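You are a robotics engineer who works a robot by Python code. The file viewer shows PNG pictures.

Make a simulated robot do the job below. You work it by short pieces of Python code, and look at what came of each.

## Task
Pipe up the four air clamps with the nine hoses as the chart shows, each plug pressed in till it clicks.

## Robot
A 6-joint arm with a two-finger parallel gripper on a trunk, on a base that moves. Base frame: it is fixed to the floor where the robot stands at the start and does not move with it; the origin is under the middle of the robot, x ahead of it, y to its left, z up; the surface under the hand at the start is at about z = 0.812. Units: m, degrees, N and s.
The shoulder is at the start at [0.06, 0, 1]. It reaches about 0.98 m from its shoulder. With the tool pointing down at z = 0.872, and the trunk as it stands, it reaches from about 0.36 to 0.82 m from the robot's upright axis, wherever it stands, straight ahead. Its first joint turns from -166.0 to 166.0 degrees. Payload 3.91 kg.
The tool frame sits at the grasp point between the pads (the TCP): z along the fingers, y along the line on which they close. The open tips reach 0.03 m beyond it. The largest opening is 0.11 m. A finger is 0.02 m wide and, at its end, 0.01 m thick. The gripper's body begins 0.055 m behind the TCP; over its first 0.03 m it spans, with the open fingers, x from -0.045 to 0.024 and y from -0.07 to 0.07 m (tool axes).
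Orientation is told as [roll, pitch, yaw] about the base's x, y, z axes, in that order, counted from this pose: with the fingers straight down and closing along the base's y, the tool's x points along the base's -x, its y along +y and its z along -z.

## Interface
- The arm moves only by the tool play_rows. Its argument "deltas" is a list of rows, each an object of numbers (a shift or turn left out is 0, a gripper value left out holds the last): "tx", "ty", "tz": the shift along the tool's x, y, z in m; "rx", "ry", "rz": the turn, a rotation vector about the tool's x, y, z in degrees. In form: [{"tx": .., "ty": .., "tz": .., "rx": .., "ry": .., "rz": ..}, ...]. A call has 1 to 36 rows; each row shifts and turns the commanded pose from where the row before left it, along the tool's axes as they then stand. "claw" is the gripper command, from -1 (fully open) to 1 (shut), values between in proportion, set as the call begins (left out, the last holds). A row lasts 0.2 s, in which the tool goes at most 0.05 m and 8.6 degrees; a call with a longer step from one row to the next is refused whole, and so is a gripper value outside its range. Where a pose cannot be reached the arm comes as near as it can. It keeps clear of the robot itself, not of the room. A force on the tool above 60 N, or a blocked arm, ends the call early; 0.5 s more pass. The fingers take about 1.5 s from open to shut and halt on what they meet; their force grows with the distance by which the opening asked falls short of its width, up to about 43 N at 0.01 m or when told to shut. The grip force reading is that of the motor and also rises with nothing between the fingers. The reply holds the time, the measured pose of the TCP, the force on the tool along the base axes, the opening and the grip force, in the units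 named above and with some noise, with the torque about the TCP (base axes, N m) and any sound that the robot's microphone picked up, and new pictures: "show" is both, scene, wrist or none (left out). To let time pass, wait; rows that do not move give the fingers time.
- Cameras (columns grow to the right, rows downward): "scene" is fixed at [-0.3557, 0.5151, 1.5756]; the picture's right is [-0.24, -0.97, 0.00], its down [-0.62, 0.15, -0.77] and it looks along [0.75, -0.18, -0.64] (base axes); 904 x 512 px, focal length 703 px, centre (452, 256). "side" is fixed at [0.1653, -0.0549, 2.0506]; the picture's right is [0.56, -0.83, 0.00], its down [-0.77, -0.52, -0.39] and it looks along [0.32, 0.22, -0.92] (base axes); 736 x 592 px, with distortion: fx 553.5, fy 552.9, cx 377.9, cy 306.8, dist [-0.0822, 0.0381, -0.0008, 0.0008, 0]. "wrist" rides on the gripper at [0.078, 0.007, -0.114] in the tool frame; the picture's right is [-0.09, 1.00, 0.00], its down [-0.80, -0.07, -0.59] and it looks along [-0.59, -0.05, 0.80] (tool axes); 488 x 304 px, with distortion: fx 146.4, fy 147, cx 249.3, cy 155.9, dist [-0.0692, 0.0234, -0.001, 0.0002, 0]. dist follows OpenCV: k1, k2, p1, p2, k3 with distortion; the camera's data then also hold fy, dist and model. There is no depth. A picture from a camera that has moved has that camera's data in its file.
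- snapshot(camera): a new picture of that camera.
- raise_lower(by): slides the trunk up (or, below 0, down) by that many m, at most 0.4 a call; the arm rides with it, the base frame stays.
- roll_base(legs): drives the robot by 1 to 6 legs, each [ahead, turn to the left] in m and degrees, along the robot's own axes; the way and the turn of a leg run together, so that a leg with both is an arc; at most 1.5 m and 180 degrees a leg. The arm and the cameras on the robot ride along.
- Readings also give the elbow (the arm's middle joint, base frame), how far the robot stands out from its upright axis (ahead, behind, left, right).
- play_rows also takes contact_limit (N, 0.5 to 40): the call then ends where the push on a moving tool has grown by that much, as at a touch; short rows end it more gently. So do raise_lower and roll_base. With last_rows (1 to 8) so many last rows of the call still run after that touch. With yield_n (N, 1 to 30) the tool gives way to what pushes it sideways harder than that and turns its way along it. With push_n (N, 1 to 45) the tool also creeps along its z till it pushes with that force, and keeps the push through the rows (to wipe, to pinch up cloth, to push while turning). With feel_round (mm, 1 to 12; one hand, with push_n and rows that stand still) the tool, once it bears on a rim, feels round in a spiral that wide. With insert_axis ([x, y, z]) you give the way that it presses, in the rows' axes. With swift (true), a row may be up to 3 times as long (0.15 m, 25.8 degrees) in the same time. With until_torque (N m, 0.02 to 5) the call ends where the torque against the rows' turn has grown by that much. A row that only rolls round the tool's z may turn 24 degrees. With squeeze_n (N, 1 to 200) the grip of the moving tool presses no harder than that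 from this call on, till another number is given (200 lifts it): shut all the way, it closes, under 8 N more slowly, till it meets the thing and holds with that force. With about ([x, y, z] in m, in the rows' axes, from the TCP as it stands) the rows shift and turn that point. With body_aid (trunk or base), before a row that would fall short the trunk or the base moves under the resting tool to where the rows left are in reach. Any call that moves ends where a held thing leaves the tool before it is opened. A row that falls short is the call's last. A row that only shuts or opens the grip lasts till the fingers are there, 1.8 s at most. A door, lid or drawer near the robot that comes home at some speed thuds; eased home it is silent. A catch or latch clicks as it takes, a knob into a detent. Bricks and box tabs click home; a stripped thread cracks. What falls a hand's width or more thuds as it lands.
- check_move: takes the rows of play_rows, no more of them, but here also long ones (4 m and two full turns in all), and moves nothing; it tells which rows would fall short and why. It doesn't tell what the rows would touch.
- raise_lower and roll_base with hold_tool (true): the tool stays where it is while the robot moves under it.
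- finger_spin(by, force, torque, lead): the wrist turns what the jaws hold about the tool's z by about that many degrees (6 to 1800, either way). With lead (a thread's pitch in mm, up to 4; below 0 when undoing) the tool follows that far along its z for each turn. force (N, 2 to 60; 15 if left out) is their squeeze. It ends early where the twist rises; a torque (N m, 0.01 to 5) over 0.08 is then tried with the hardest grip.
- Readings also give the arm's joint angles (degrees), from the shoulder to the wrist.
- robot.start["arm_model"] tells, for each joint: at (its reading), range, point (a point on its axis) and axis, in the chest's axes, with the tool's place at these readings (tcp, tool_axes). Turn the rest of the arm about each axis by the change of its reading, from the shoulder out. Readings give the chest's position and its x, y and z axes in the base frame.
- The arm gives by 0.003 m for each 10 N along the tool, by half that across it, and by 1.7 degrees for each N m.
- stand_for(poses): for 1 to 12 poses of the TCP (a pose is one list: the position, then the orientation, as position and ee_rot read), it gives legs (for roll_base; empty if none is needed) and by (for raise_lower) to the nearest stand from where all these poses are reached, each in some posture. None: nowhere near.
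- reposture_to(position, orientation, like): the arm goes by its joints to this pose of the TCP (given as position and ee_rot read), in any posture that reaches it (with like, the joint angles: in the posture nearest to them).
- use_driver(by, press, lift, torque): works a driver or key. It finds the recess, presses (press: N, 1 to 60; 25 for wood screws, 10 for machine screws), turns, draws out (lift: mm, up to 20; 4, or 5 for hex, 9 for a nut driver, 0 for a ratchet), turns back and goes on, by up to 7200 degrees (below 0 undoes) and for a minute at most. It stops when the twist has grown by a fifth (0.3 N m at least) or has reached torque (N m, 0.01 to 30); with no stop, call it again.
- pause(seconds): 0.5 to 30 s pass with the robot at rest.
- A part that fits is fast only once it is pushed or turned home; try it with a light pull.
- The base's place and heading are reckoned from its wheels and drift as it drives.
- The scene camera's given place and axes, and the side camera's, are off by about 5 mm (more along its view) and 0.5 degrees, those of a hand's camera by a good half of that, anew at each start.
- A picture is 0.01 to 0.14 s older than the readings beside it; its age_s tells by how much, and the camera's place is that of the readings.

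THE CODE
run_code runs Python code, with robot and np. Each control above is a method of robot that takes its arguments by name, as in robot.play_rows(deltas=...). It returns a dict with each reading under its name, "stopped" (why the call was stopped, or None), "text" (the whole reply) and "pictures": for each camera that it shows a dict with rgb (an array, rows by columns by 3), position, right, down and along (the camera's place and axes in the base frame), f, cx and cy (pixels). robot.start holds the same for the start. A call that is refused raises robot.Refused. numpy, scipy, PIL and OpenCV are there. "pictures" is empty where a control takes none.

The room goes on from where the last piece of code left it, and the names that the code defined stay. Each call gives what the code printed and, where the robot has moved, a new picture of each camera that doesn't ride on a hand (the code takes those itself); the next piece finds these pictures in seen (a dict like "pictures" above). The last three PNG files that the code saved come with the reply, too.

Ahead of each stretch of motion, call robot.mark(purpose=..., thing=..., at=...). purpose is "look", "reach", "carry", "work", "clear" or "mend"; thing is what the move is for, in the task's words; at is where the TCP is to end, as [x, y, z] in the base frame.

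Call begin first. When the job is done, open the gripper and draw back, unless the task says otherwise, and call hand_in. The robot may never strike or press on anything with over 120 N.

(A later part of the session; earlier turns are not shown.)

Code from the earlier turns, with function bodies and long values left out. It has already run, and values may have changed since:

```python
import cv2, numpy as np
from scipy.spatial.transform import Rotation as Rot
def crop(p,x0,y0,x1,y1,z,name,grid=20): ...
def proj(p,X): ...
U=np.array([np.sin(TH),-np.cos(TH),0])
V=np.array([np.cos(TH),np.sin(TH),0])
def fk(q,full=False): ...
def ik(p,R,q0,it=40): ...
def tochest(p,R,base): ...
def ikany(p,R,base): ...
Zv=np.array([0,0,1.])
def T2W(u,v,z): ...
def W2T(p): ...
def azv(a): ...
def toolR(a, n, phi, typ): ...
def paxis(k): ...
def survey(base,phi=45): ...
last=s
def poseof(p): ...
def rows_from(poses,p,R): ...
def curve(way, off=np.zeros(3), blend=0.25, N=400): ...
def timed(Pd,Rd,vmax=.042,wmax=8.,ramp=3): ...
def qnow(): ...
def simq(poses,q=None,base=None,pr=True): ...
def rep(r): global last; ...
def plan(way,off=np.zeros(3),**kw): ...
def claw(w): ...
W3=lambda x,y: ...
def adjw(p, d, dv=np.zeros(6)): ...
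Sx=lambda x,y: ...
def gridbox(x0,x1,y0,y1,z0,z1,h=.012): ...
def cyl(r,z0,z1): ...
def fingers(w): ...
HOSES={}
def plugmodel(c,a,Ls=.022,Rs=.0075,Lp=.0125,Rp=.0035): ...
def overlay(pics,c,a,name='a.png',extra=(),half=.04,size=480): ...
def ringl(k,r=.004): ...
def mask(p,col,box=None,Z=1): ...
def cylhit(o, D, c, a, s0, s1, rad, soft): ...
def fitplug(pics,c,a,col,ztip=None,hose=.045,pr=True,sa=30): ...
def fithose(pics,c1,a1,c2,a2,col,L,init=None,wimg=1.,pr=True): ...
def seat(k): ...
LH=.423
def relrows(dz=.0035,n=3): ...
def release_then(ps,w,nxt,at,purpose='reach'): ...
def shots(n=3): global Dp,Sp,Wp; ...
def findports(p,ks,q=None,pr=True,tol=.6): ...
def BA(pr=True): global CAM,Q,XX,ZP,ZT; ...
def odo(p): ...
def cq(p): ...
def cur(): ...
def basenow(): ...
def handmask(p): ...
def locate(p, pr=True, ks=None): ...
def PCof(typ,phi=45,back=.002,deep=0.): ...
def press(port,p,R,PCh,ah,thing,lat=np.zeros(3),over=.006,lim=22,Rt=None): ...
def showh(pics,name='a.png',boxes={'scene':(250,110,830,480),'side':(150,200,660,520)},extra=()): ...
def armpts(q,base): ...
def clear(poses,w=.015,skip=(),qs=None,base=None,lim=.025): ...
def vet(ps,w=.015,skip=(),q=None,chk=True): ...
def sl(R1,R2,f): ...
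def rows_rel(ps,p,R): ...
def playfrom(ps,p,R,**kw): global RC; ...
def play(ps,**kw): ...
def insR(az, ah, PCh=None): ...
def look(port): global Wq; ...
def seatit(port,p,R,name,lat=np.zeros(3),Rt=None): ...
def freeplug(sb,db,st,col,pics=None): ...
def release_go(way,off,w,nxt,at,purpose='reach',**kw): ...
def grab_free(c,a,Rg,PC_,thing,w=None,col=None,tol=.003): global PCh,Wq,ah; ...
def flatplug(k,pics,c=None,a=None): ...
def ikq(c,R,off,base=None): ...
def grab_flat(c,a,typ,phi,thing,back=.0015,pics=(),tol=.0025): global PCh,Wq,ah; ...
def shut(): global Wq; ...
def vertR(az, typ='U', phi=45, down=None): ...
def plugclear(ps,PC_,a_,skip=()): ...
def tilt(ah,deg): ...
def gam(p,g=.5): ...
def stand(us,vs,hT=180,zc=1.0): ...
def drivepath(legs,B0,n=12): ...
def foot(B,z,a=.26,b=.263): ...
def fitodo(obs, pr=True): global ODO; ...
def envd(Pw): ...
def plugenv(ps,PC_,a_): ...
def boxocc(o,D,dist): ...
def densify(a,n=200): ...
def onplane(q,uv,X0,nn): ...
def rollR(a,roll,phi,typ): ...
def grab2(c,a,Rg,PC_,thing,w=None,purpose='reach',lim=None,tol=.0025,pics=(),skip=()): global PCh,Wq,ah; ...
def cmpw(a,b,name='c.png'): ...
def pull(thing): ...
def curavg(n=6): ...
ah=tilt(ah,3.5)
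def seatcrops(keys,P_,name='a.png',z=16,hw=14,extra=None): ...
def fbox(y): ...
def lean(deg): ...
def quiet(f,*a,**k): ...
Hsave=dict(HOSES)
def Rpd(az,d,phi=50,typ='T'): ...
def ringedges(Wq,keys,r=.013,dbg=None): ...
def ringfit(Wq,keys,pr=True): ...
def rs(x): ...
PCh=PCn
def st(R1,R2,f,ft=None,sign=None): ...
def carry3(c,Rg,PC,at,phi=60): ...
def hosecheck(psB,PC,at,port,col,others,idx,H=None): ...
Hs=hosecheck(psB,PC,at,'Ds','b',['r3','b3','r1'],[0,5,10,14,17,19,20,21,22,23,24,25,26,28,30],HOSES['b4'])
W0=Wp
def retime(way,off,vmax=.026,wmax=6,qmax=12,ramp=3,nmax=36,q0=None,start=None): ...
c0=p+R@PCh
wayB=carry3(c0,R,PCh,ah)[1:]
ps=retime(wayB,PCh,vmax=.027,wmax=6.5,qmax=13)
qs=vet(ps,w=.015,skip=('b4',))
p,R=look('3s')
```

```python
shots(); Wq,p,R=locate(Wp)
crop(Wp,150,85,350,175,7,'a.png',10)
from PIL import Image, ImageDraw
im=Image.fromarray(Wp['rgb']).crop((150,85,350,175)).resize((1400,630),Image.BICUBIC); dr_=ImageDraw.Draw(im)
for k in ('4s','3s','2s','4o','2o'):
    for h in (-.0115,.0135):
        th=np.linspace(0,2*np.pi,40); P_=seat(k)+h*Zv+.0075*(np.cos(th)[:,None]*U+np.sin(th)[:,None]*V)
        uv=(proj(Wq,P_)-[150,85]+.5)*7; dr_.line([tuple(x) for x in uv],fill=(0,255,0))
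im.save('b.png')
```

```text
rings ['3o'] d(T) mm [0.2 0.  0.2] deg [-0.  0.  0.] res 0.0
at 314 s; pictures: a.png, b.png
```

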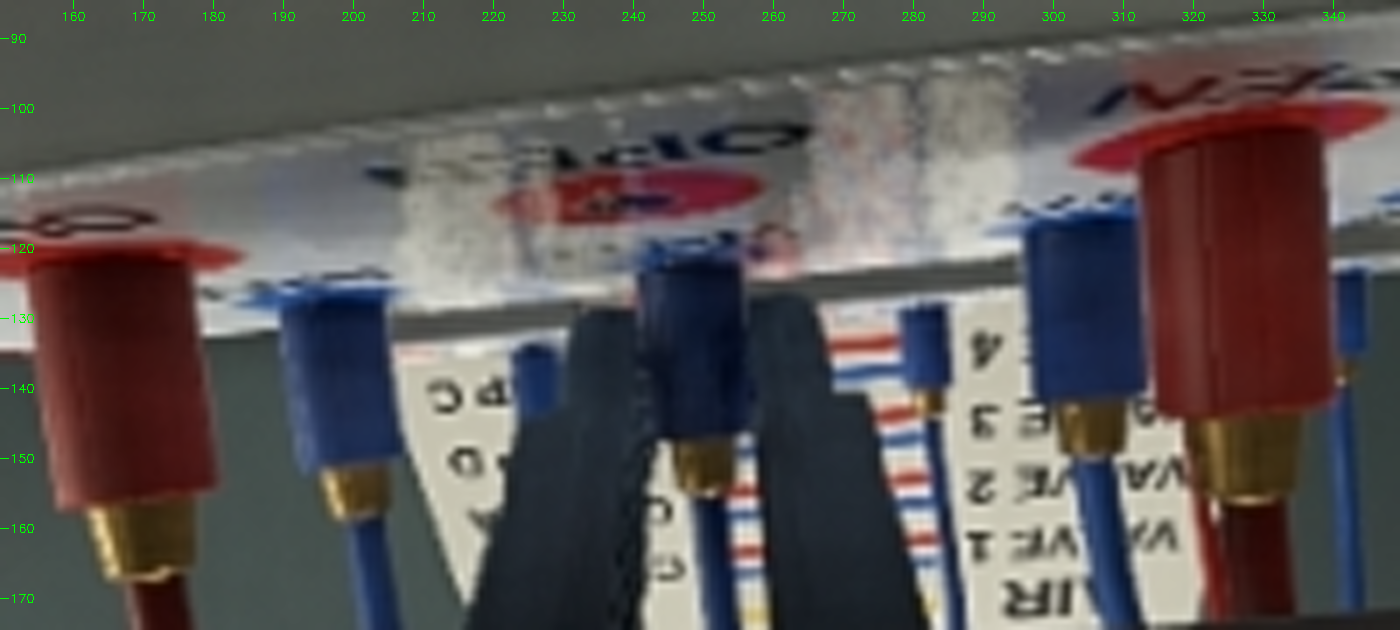

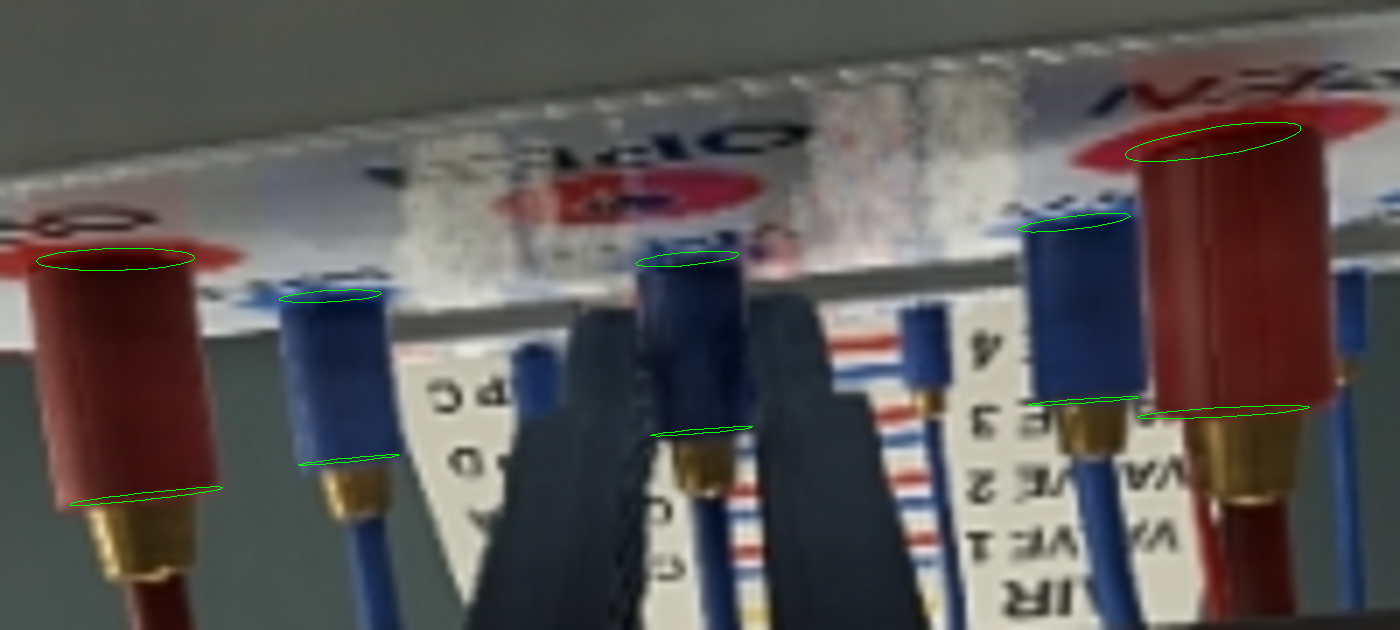

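```python
Sf,Df=Sp,Dp
Hs=hosecheck([(seat('3s'),insR(-94,ah))],np.zeros(3),ah,'Ds','b',['r3'],[0],Hs[-1])
HOSES['b4']=fithose([Sp,Dp],seat('Ds'),-Zv,seat('3s'),-Zv,'b',LH,init=Hs[0])
HOSES['b3']=fithose([Sp,Dp],seat('Cs'),-Zv,seat('4s'),-Zv,'b',LH,init=HOSES['b3'])
showh([Sp,Dp],'b.png')
COL='r'
c1,a1=flatplug('r4f',[Sf,Df])
p,R=cur(); c0=p+R@PCh
PC1,at1,nt1=PCof('T',50,.0025,0.); print(PC1)
Rg=toolR(a1,Zv,50,'T')
way=[(c0+.05*azv(-94)+.018*Zv,R),(T2W(.20,.315,.915),Rpd(-95,76,60,'U')),(T2W(.30,.305,.94),Rpd(-92,46,60,'U')),(T2W(.44,.42,.94),Rpd(-90,38,60,'U')),(T2W(.60,.69,.91),Rpd(-90,58,60,'U')),(c1+.035*Zv,Rg)]
ps=retime(way,PC1,vmax=.04,wmax=7.5,qmax=14)
qs=vet(ps,w=.027,skip=('3s',))
for (pp,RR),q in zip(ps,qs):
    c=pp+RR@PC1; print(np.round(W2T(c),3),np.round(q))
```

```text
0 apex [0.221 0.49  1.05 ] L 0.423 kmax 13.0 kend 0.9  r3: 0.004 d=[-0.001 -0.001  0.003]
apex [0.2147 0.4845 1.0528] len 0.423
apex [0.1803 0.4804 1.045 ] len 0.426
plug [0.6601 0.8399 0.8083] az 88.2 down -0.4 lowest 0.8009 cost 5.4
[0.0019 0.     0.0284]
rows 29 speed factor 1.0
n 29 q end [107.  64.  49.  18.  28. -26.] min [  32.   -2.   49. -112.   27.  -26.] max [107.  64. 141.  18.  52. 162.] step [ 7.  6.  8. 11.  6. 14.] margin 6 err 0.0
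clear {'fing': (0.0089, 'valve', 0)} hoses {('r1', 'body'): (0.018, 0), ('r3', 'body'): (0.018, 0), ('r1', 'fing'): (0.019, 0), ('r3', 'fing'): (0.025, 1), ('b4', 'fing'): (0.011, 0)}
every row is in reach
[0.185 0.396 0.874] [  38.   28.  135. -112.   52.  162.]
[0.184 0.371 0.883] [  35.   25.  138. -108.   52.  161.]
[0.189 0.34  0.898] [ 32.  19. 140. -99.  48. 154.]
[0.199 0.323 0.91 ] [ 33.  13. 140. -89.  42. 143.]
[0.214 0.315 0.918] [ 36.   8. 140. -80.  37. 131.]
[0.23  0.312 0.923] [ 40.   5. 141. -70.  32. 118.]
[0.245 0.311 0.926] [ 43.   3. 141. -60.  30. 104.]
[0.258 0.309 0.93 ] [ 47.   1. 140. -49.  28.  91.]
[0.271 0.308 0.933] [ 51.  -1. 140. -39.  28.  77.]
[0.285 0.308 0.936] [ 54.  -2. 139. -28.  30.  63.]
[0.303 0.313 0.939] [ 60.  -2. 138. -19.  31.  50.]
[0.329 0.329 0.94 ] [ 66.  -1. 136. -12.  33.  38.]
[0.356 0.351 0.94 ] [ 73.   1. 133.  -8.  34.  27.]
[0.385 0.375 0.94 ] [ 79.   4. 130.  -5.  36.  18.]
[0.415 0.4   0.94 ] [ 84.   7. 126.  -2.  38.  10.]
[0.442 0.428 0.939] [ 89.  10. 122.  -1.  39.   5.]
[0.465 0.462 0.935] [ 92.  14. 118.  -0.  38.   1.]
[0.485 0.497 0.931] [ 94.  17. 114.   1.  36.  -3.]
[0.506 0.532 0.928] [ 97.  21. 109.   2.  34.  -6.]
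[0.527 0.566 0.924] [ 99.  24. 104.   4.  32. -10.]
[0.547 0.601 0.92 ] [101.  28.  99.   6.  31. -13.]
[0.568 0.636 0.916] [102.  32.  94.   8.  30. -16.]
[0.588 0.671 0.911] [104.  37.  88.  10.  30. -19.]
[0.606 0.706 0.902] [105.  41.  82.  12.  29. -22.]
[0.62  0.74  0.888] [106.  46.  75.  14.  28. -24.]
[0.634 0.774 0.872] [106.  52.  68.  16.  27. -25.]
[0.647 0.808 0.858] [107.  58.  59.  17.  27. -26.]
[0.656 0.83  0.848] [107.  62.  53.  18.  28. -26.]
[0.66  0.84  0.843] [107.  64.  49.  18.  28. -26.]
at 314 s; pictures: scene, side, b.png
```

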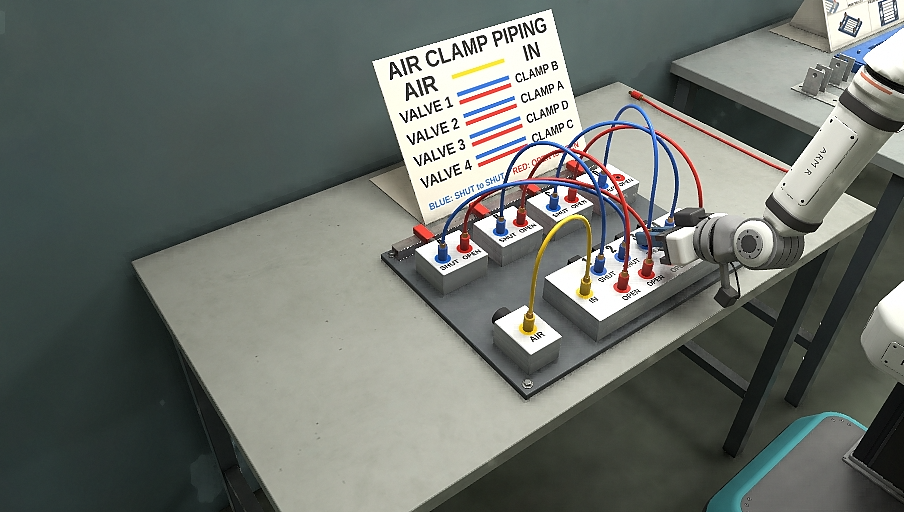

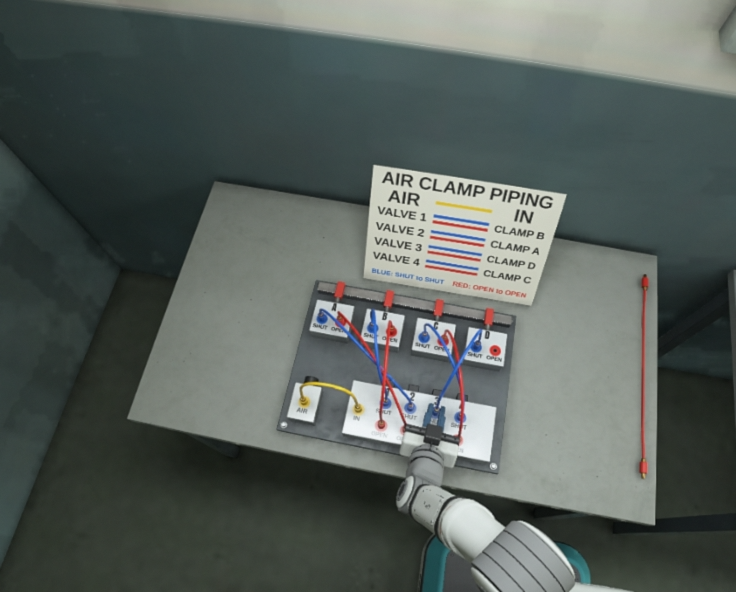

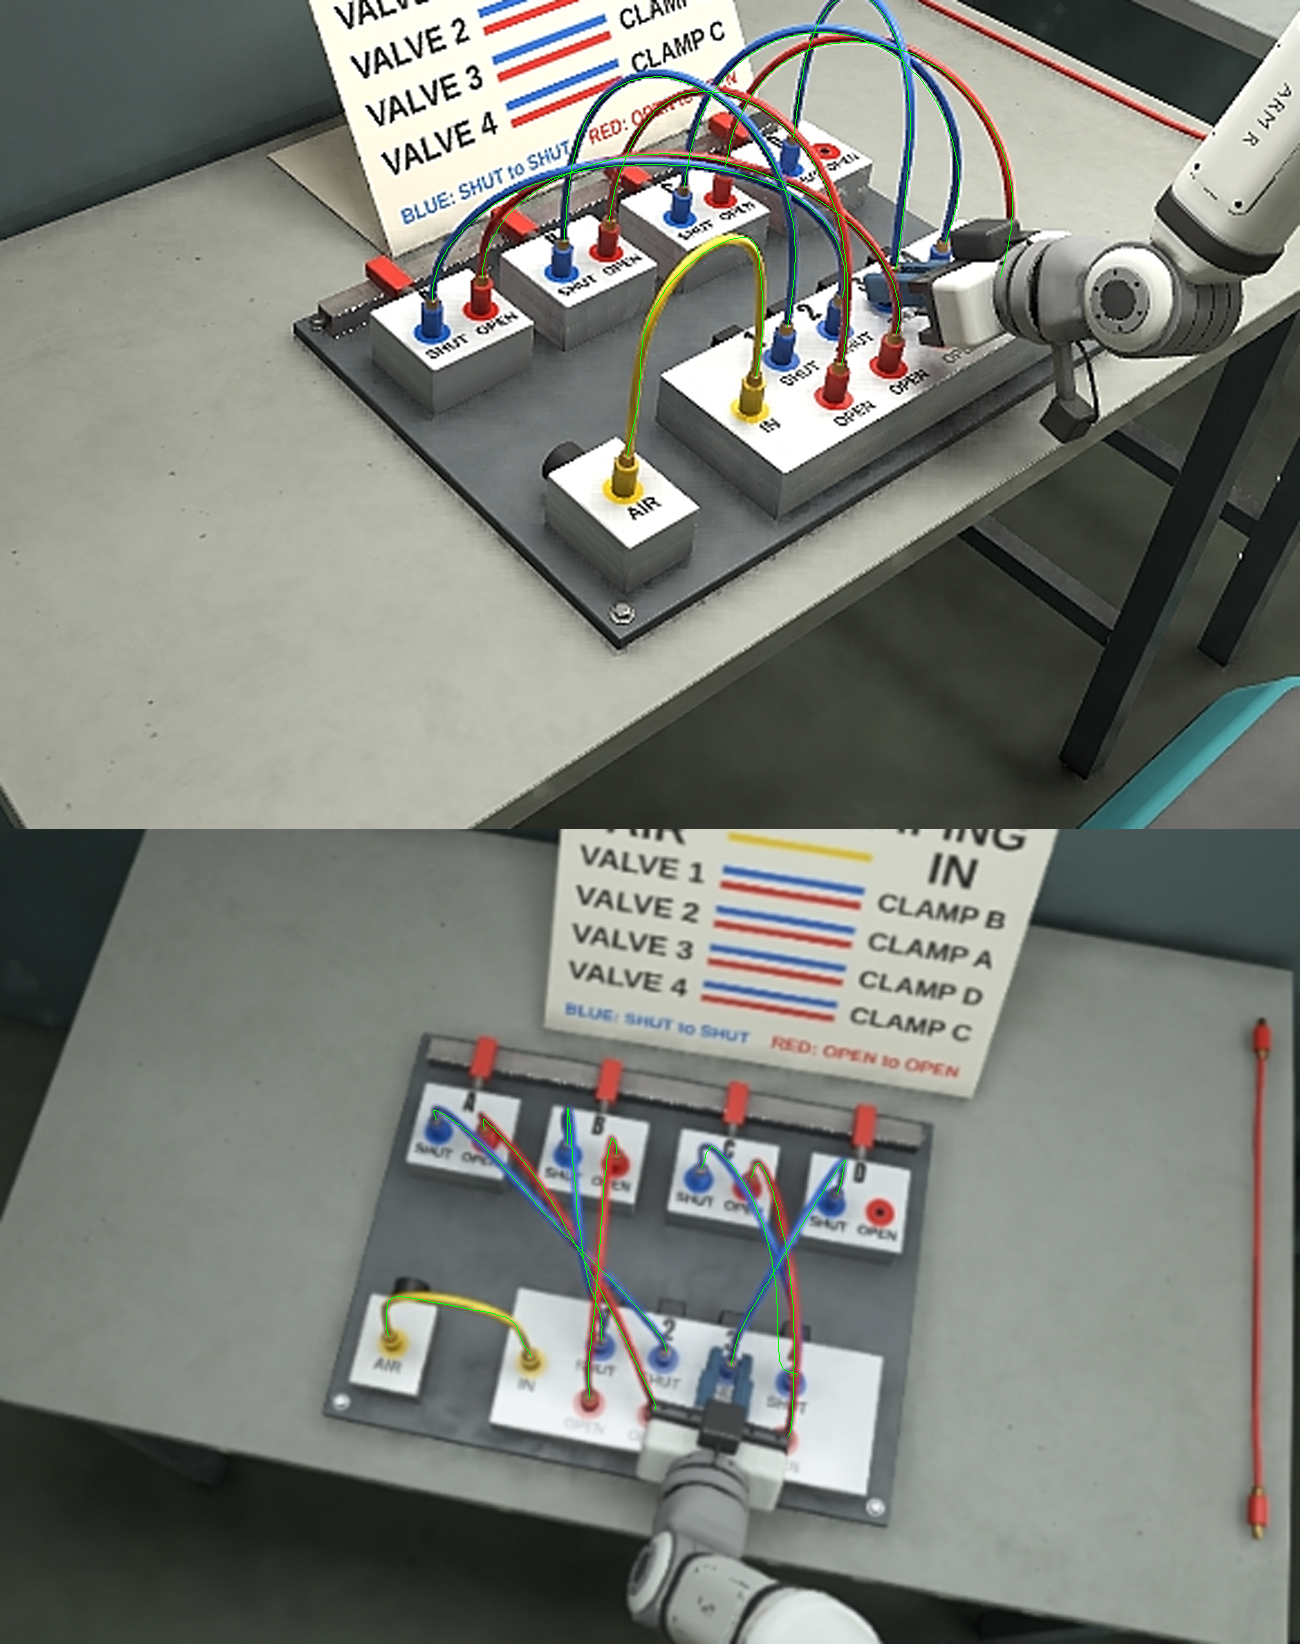

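```python
HOSES['b3']=Hsave['b3']
plan0=plan
def release_rt(way,off,w,nxt,at,purpose='reach',**kw):
    global plan
    plan=lambda way,off,**k: retime(way,off,**k)
    try: return release_go(way,off,w,nxt,at,purpose=purpose,**kw)
    finally: plan=plan0
release_rt(way,PC1,.027,'far plug of the last red hose',c1-Rg@PC1,vmax=.04,wmax=7.5,qmax=14)
shots(); Wq,p,R=locate(Wp)
crop(Wp,0,0,488,304,3,'b.png')
cb,ab=fitplug([Sf,Df,Wq],c1,a1,'r',ztip=.8008,hose=.02)
overlay([Sf,Df,Wq],c1,a1,'a.png')
```

```text
rows 29 speed factor 1.0
stop: None | t 321.2 | tcp(T) [0.658  0.823  0.8665] rpy [  0.  -40.1  21.2] | F [0.1, 0.4, -0.4] | w 0.0267 0.1 | q [107.   64.5  49.3  18.   28.  -26.1] zc 0.9999
   ["joints allow a turn about the tool's z of: [200.0, -140.0]"]
no rings
plug [0.66   0.8402 0.8081] az 91.1 down -2.5 lowest 0.8011 cost 7.1
at 321 s; pictures: scene, side, b.png, a.png
```

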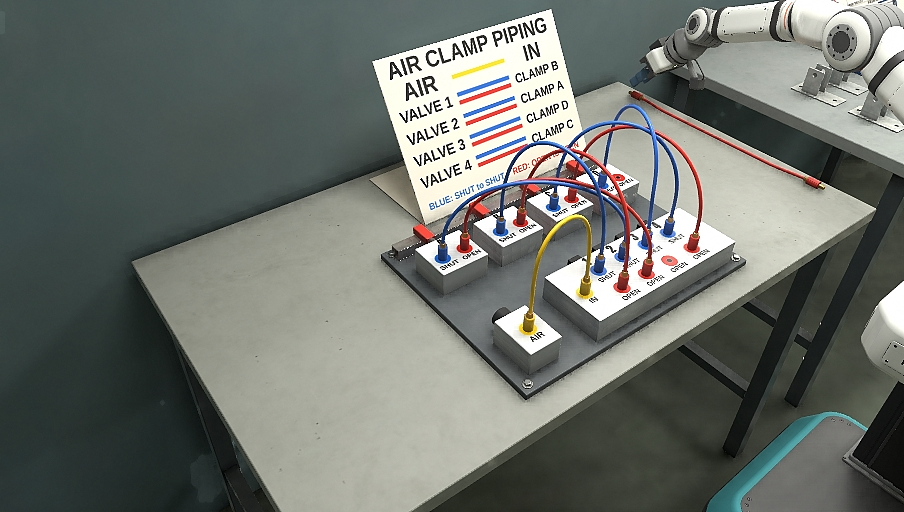

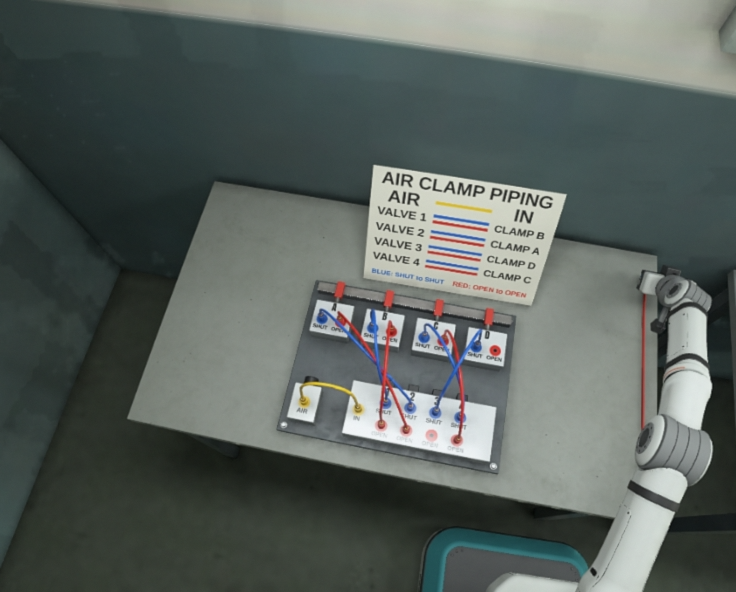

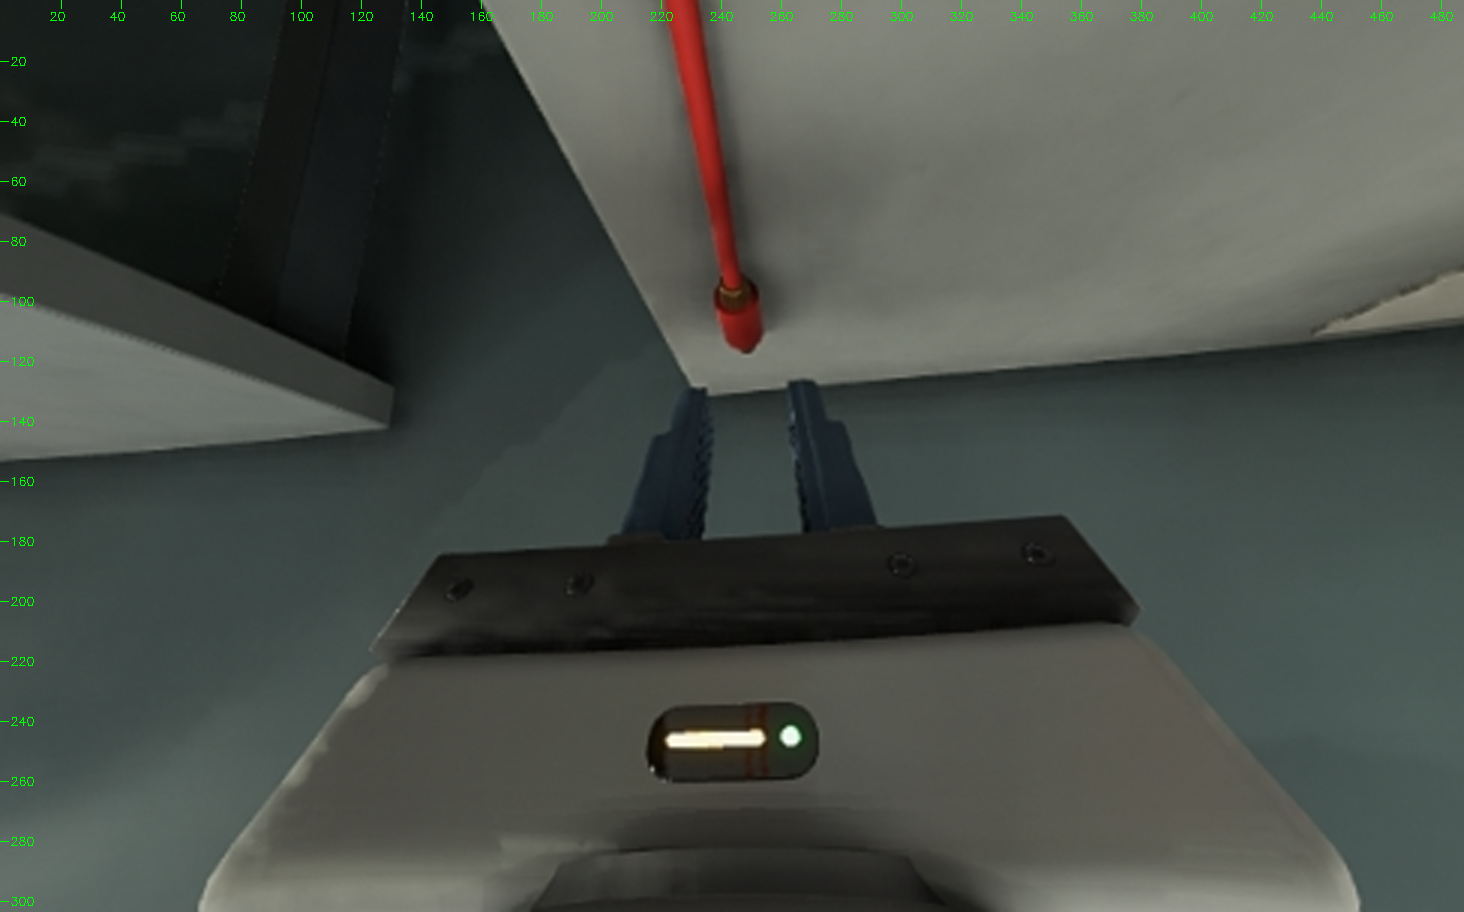

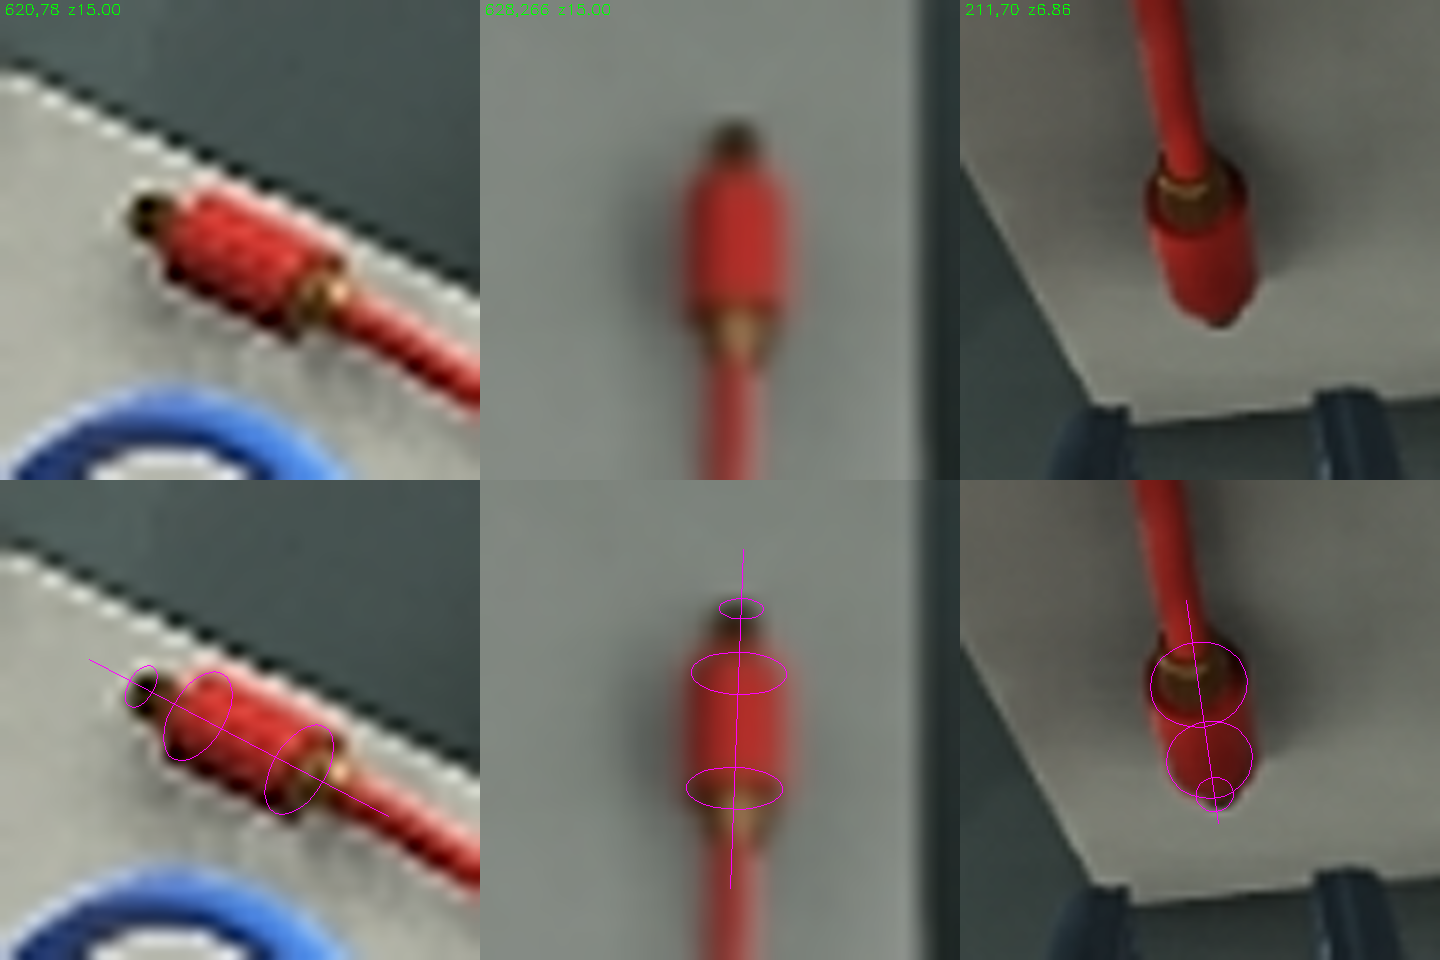

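```python
COL='r'
grab_flat(c1,azv(90.0),'T',50,'far plug of the last red hose',back=.0,pics=[Sf,Df])
print(PCh,ah,last['grip_width'])
```

```text
stop: stopped in row 11: the force on the tool changed by as much as was asked; the commanded pose now lies on the row's line, as far along as the tool got | t 323.9 | tcp(T) [0.6611 0.8232 0.8293] rpy [ -0.1 -40.2  22.7] | F [0.7, 1.3, 1.3] | w 0.0267 0.0 | q [107.5  67.4  49.2  22.6  25.9 -32.1] zc 0.9998
   ["joints allow a turn about the tool's z of: [200.0, -140.0]", "stopped in row 11: the force on the tool changed by as much as was asked; the commanded pose now lies on the row's line, as far along as the tool got"]
no rings
tip z 0.8063786057185617
plug [0.6601 0.8402 0.8084] az 90.5 down -1.2 lowest 0.8012 cost 8.6
plug off: along -2.4 out 1.6 side 1.1
stop: None | t 324.4 | tcp(T) [0.6614 0.823  0.8294] rpy [ -0.2 -40.2  22.7] | F [-0.1, -0.8, 1.4] | w 0.0149 42.7 | q [107.5  67.4  49.3  22.5  25.8 -32.1] zc 0.9998
   ['mean force: [-0.09, -0.51, 1.03]', "joints allow a turn about the tool's z of: [200.0, -140.0]"]
[0.0008 0.     0.0272] [-0.7642  0.      0.645 ] 0.0149
at 324 s; pictures: scene, side, a.png, b.png
```

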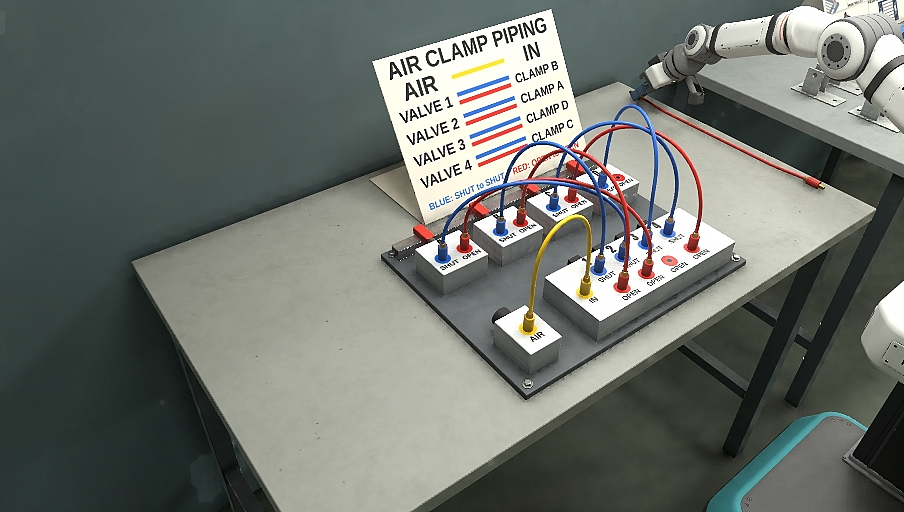

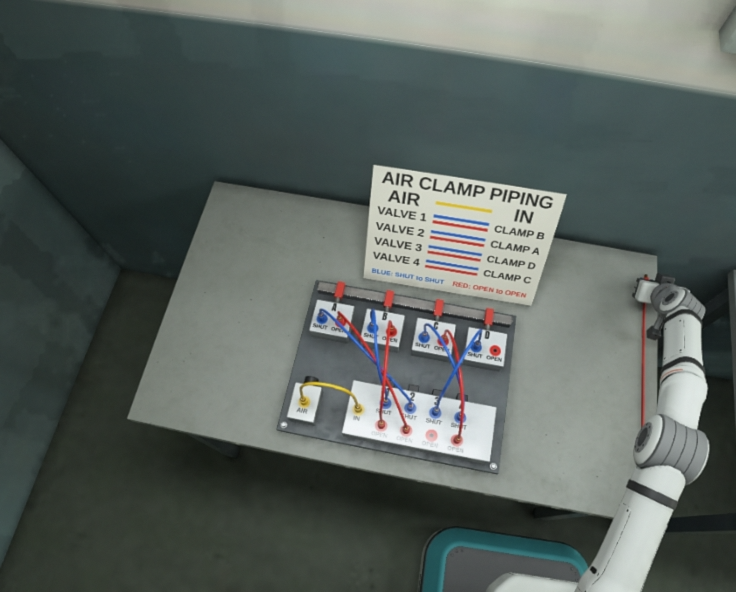

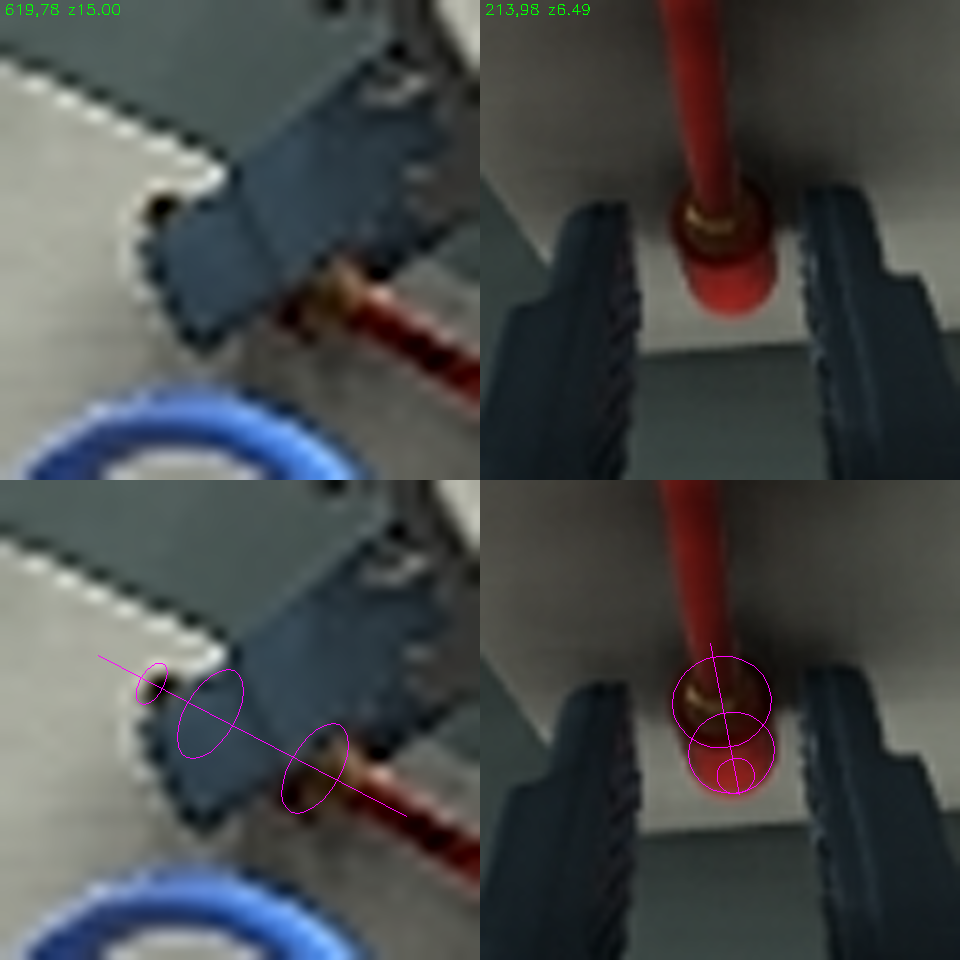

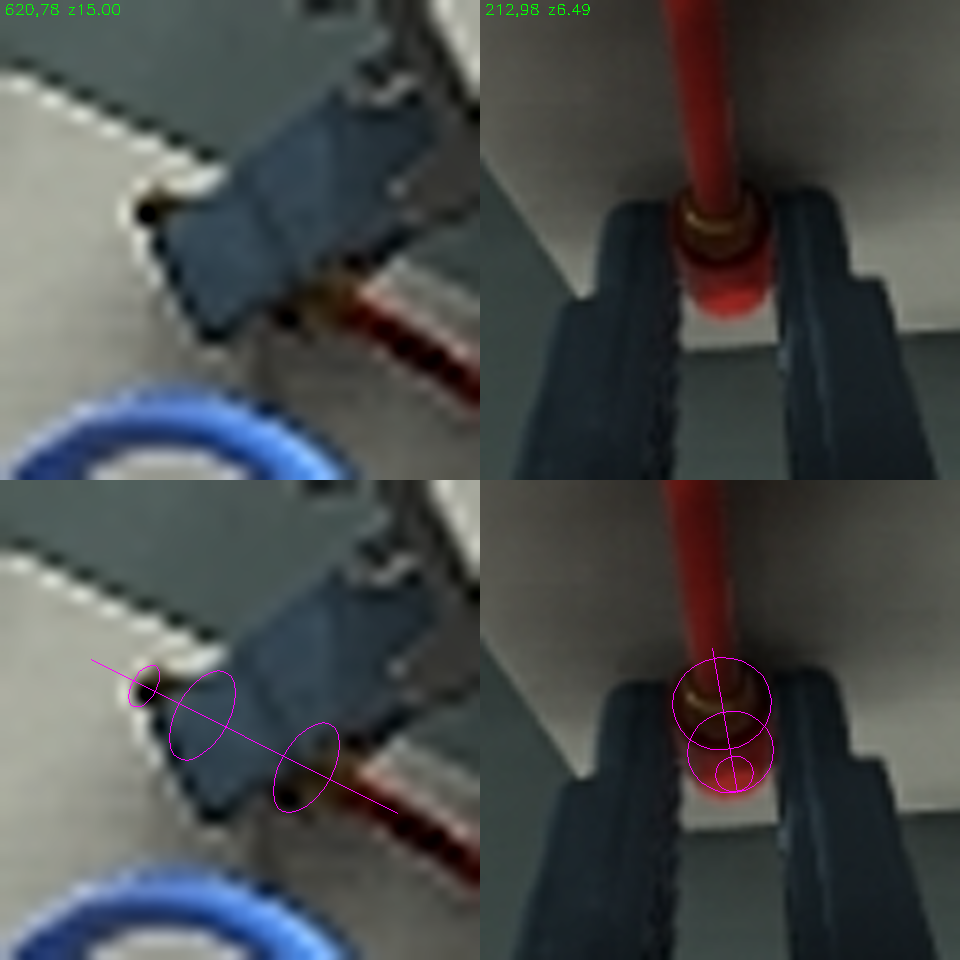

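```python
W0=Wp
p,R=cur(); c0=p+R@PCh
S=seat('Do'); Ri=insR(30,ah)
way=[(c0+.065*Zv-.008*V-.015*U,R),(T2W(.575,.785,.955),Rpd(95,6)),(T2W(.485,.70,1.0),Rpd(86,30)),(T2W(.405,.625,.995),Rpd(60,60)),(S+.07*Zv+.028*U+.008*V,sl(Rpd(60,60),Ri,.92)),(S+.024*Zv,Ri)]
ps=plan(way,PCh,vmax=.028,wmax=6)
r=vet(ps,w=.015)
plugclear(ps,PCh,ah); plugenv(ps,PCh,ah)
N=T2W(.657,.378,.808)
for (pp,RR) in ps:
    c=pp+RR@PCh; a=RR@ah
    print(np.round(W2T(c),3), 'down',round(float(np.degrees(np.arcsin(-a[2])))), 'hd',round(float(np.linalg.norm((c-N)[:2])),3),'3d',round(float(np.linalg.norm(c-N)),3))
```

```text
n 29 q end [91. 53. 69. 42. 88. 48.] min [ 91.  44.  45.  -0.  26. -31.] max [107.  67.  69.  42. 101.  48.] step [2. 3. 4. 4. 7. 6.] margin 14 err 0.0
clear {'fing': (0.0053, 'table', 0)} hoses {}
every row is in reach
  plug to room 0.025 D row 26 | chart [np.float64(0.156), np.float64(0.145), np.float64(0.138), np.float64(0.136), np.float64(0.136), np.float64(0.137), np.float64(0.139), np.float64(0.143), np.float64(0.149)]
[0.66  0.839 0.814] down 0 hd 0.461 3d 0.461
[0.657 0.837 0.829] down 0 hd 0.459 3d 0.46
[0.65  0.834 0.852] down 0 hd 0.456 3d 0.458
[0.64  0.827 0.876] down 1 hd 0.45 3d 0.455
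[0.625 0.818 0.897] down 2 hd 0.441 3d 0.45
[0.609 0.807 0.916] down 3 hd 0.432 3d 0.445
[0.592 0.796 0.935] down 5 hd 0.423 3d 0.442
[0.575 0.783 0.951] down 7 hd 0.413 3d 0.438
[0.556 0.767 0.964] down 11 hd 0.402 3d 0.431
[0.537 0.749 0.974] down 16 hd 0.39 3d 0.424
[0.518 0.731 0.983] down 21 hd 0.38 3d 0.418
[0.499 0.713 0.993] down 27 hd 0.371 3d 0.414
[0.482 0.697 0.998] down 32 hd 0.364 3d 0.411
[0.469 0.685 0.999] down 36 hd 0.36 3d 0.407
[0.457 0.674 0.998] down 41 hd 0.357 3d 0.405
[0.445 0.663 0.998] down 45 hd 0.355 3d 0.402
[0.433 0.652 0.997] down 50 hd 0.353 3d 0.401
[0.422 0.641 0.996] down 54 hd 0.353 3d 0.4
[0.41  0.63  0.994] down 58 hd 0.353 3d 0.399
[0.398 0.621 0.989] down 63 hd 0.355 3d 0.399
[0.386 0.614 0.981] down 67 hd 0.359 3d 0.399
[0.374 0.607 0.973] down 71 hd 0.364 3d 0.399
[0.362 0.599 0.964] down 75 hd 0.369 3d 0.401
[0.35  0.592 0.956] down 79 hd 0.374 3d 0.402
[0.338 0.585 0.946] down 83 hd 0.38 3d 0.405
[0.323 0.578 0.93 ] down 87 hd 0.39 3d 0.408
[0.309 0.573 0.91 ] down 89 hd 0.399 3d 0.412
[0.301 0.571 0.898] down 90 hd 0.405 3d 0.415
[0.298 0.57  0.892] down 90 hd 0.407 3d 0.416
at 324 s; pictures: scene, side
```

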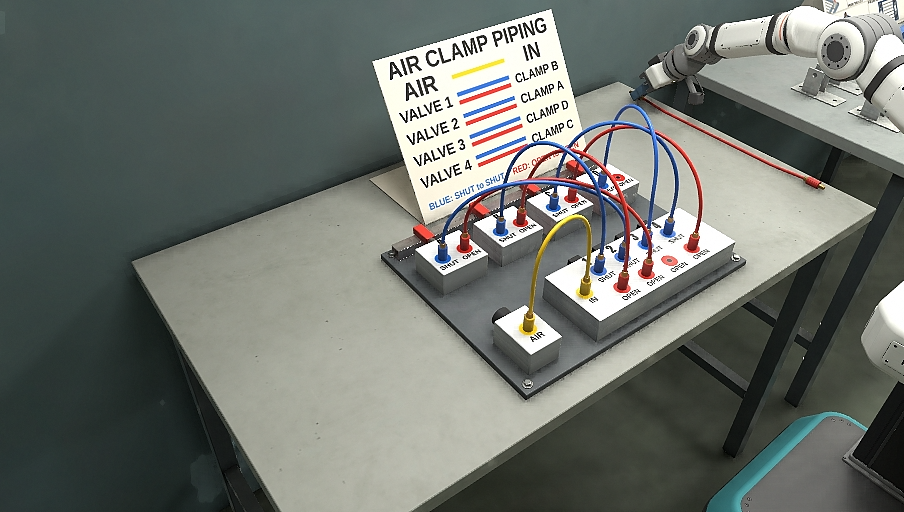

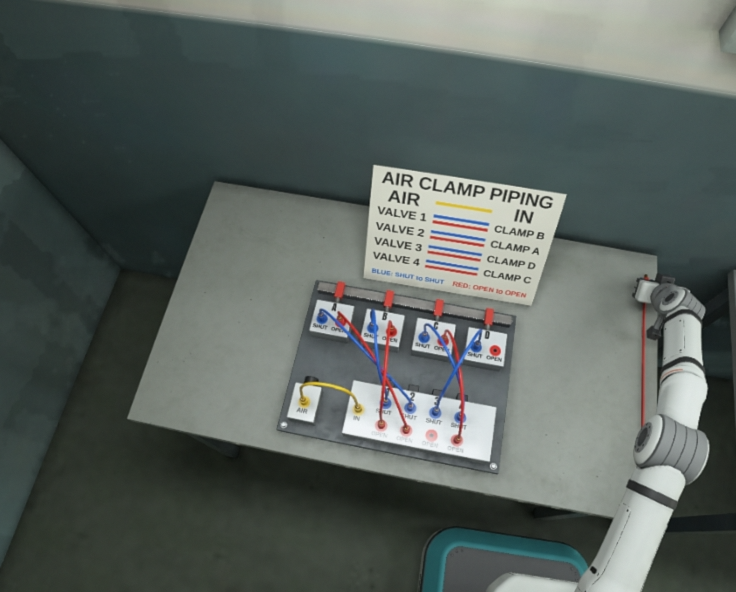

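```python
robot.mark(purpose='carry',thing='red hose to clamp D OPEN',at=[float(x) for x in ps[-1][0]])
play(ps)
shots(); Wq,p,R=locate(Wp)
d=ringfit(Wq,['Ds','Co','Cs','Bo','4s','4o','3s','2s','2o','Do'])
W_=dict(Wq); W_['position']=Wq['position']+d
c=p+d+R@PCh; print('plug-seat',np.round([(c-S)@U,(c-S)@V,(c-S)[2]],4))
overlay([Sp,Dp,W_],c,R@ah,'a.png',extra=[ringl('Do'),ringl('Do',.013)])
crop(Wp,0,0,488,304,3,'b.png')
cmpw(W0,Wp)
```

```text
stop: None | t 330.6 | tcp(T) [0.3148 0.5788 0.9082] rpy [ -0.   50.  -37.5] | F [-0.7, -1.3, -0.5] | w 0.0148 43.1 | q [90.9 53.2 69.9 42.6 87.4 47.7] zc 0.9998
   ["joints allow a turn about the tool's z of: [120.0, -220.0]"]
rings ['3o'] d(T) mm [-0.6  0.7 -0.5] deg [ 0.   -0.02 -0.04] res 0.04
edges {'Ds': 14, 'Co': 20, 'Cs': 11, 'Bo': 15, '4s': 15, '4o': 14, '3s': 22, '2s': 20, '2o': 14, 'Do': 6} d(T) mm [0.5 0.5 0.2] r 12.84 rms 0.2
plug-seat [-0.0019 -0.0006  0.0227]
at 331 s; pictures: scene, side, a.png, b.png, c.png
```

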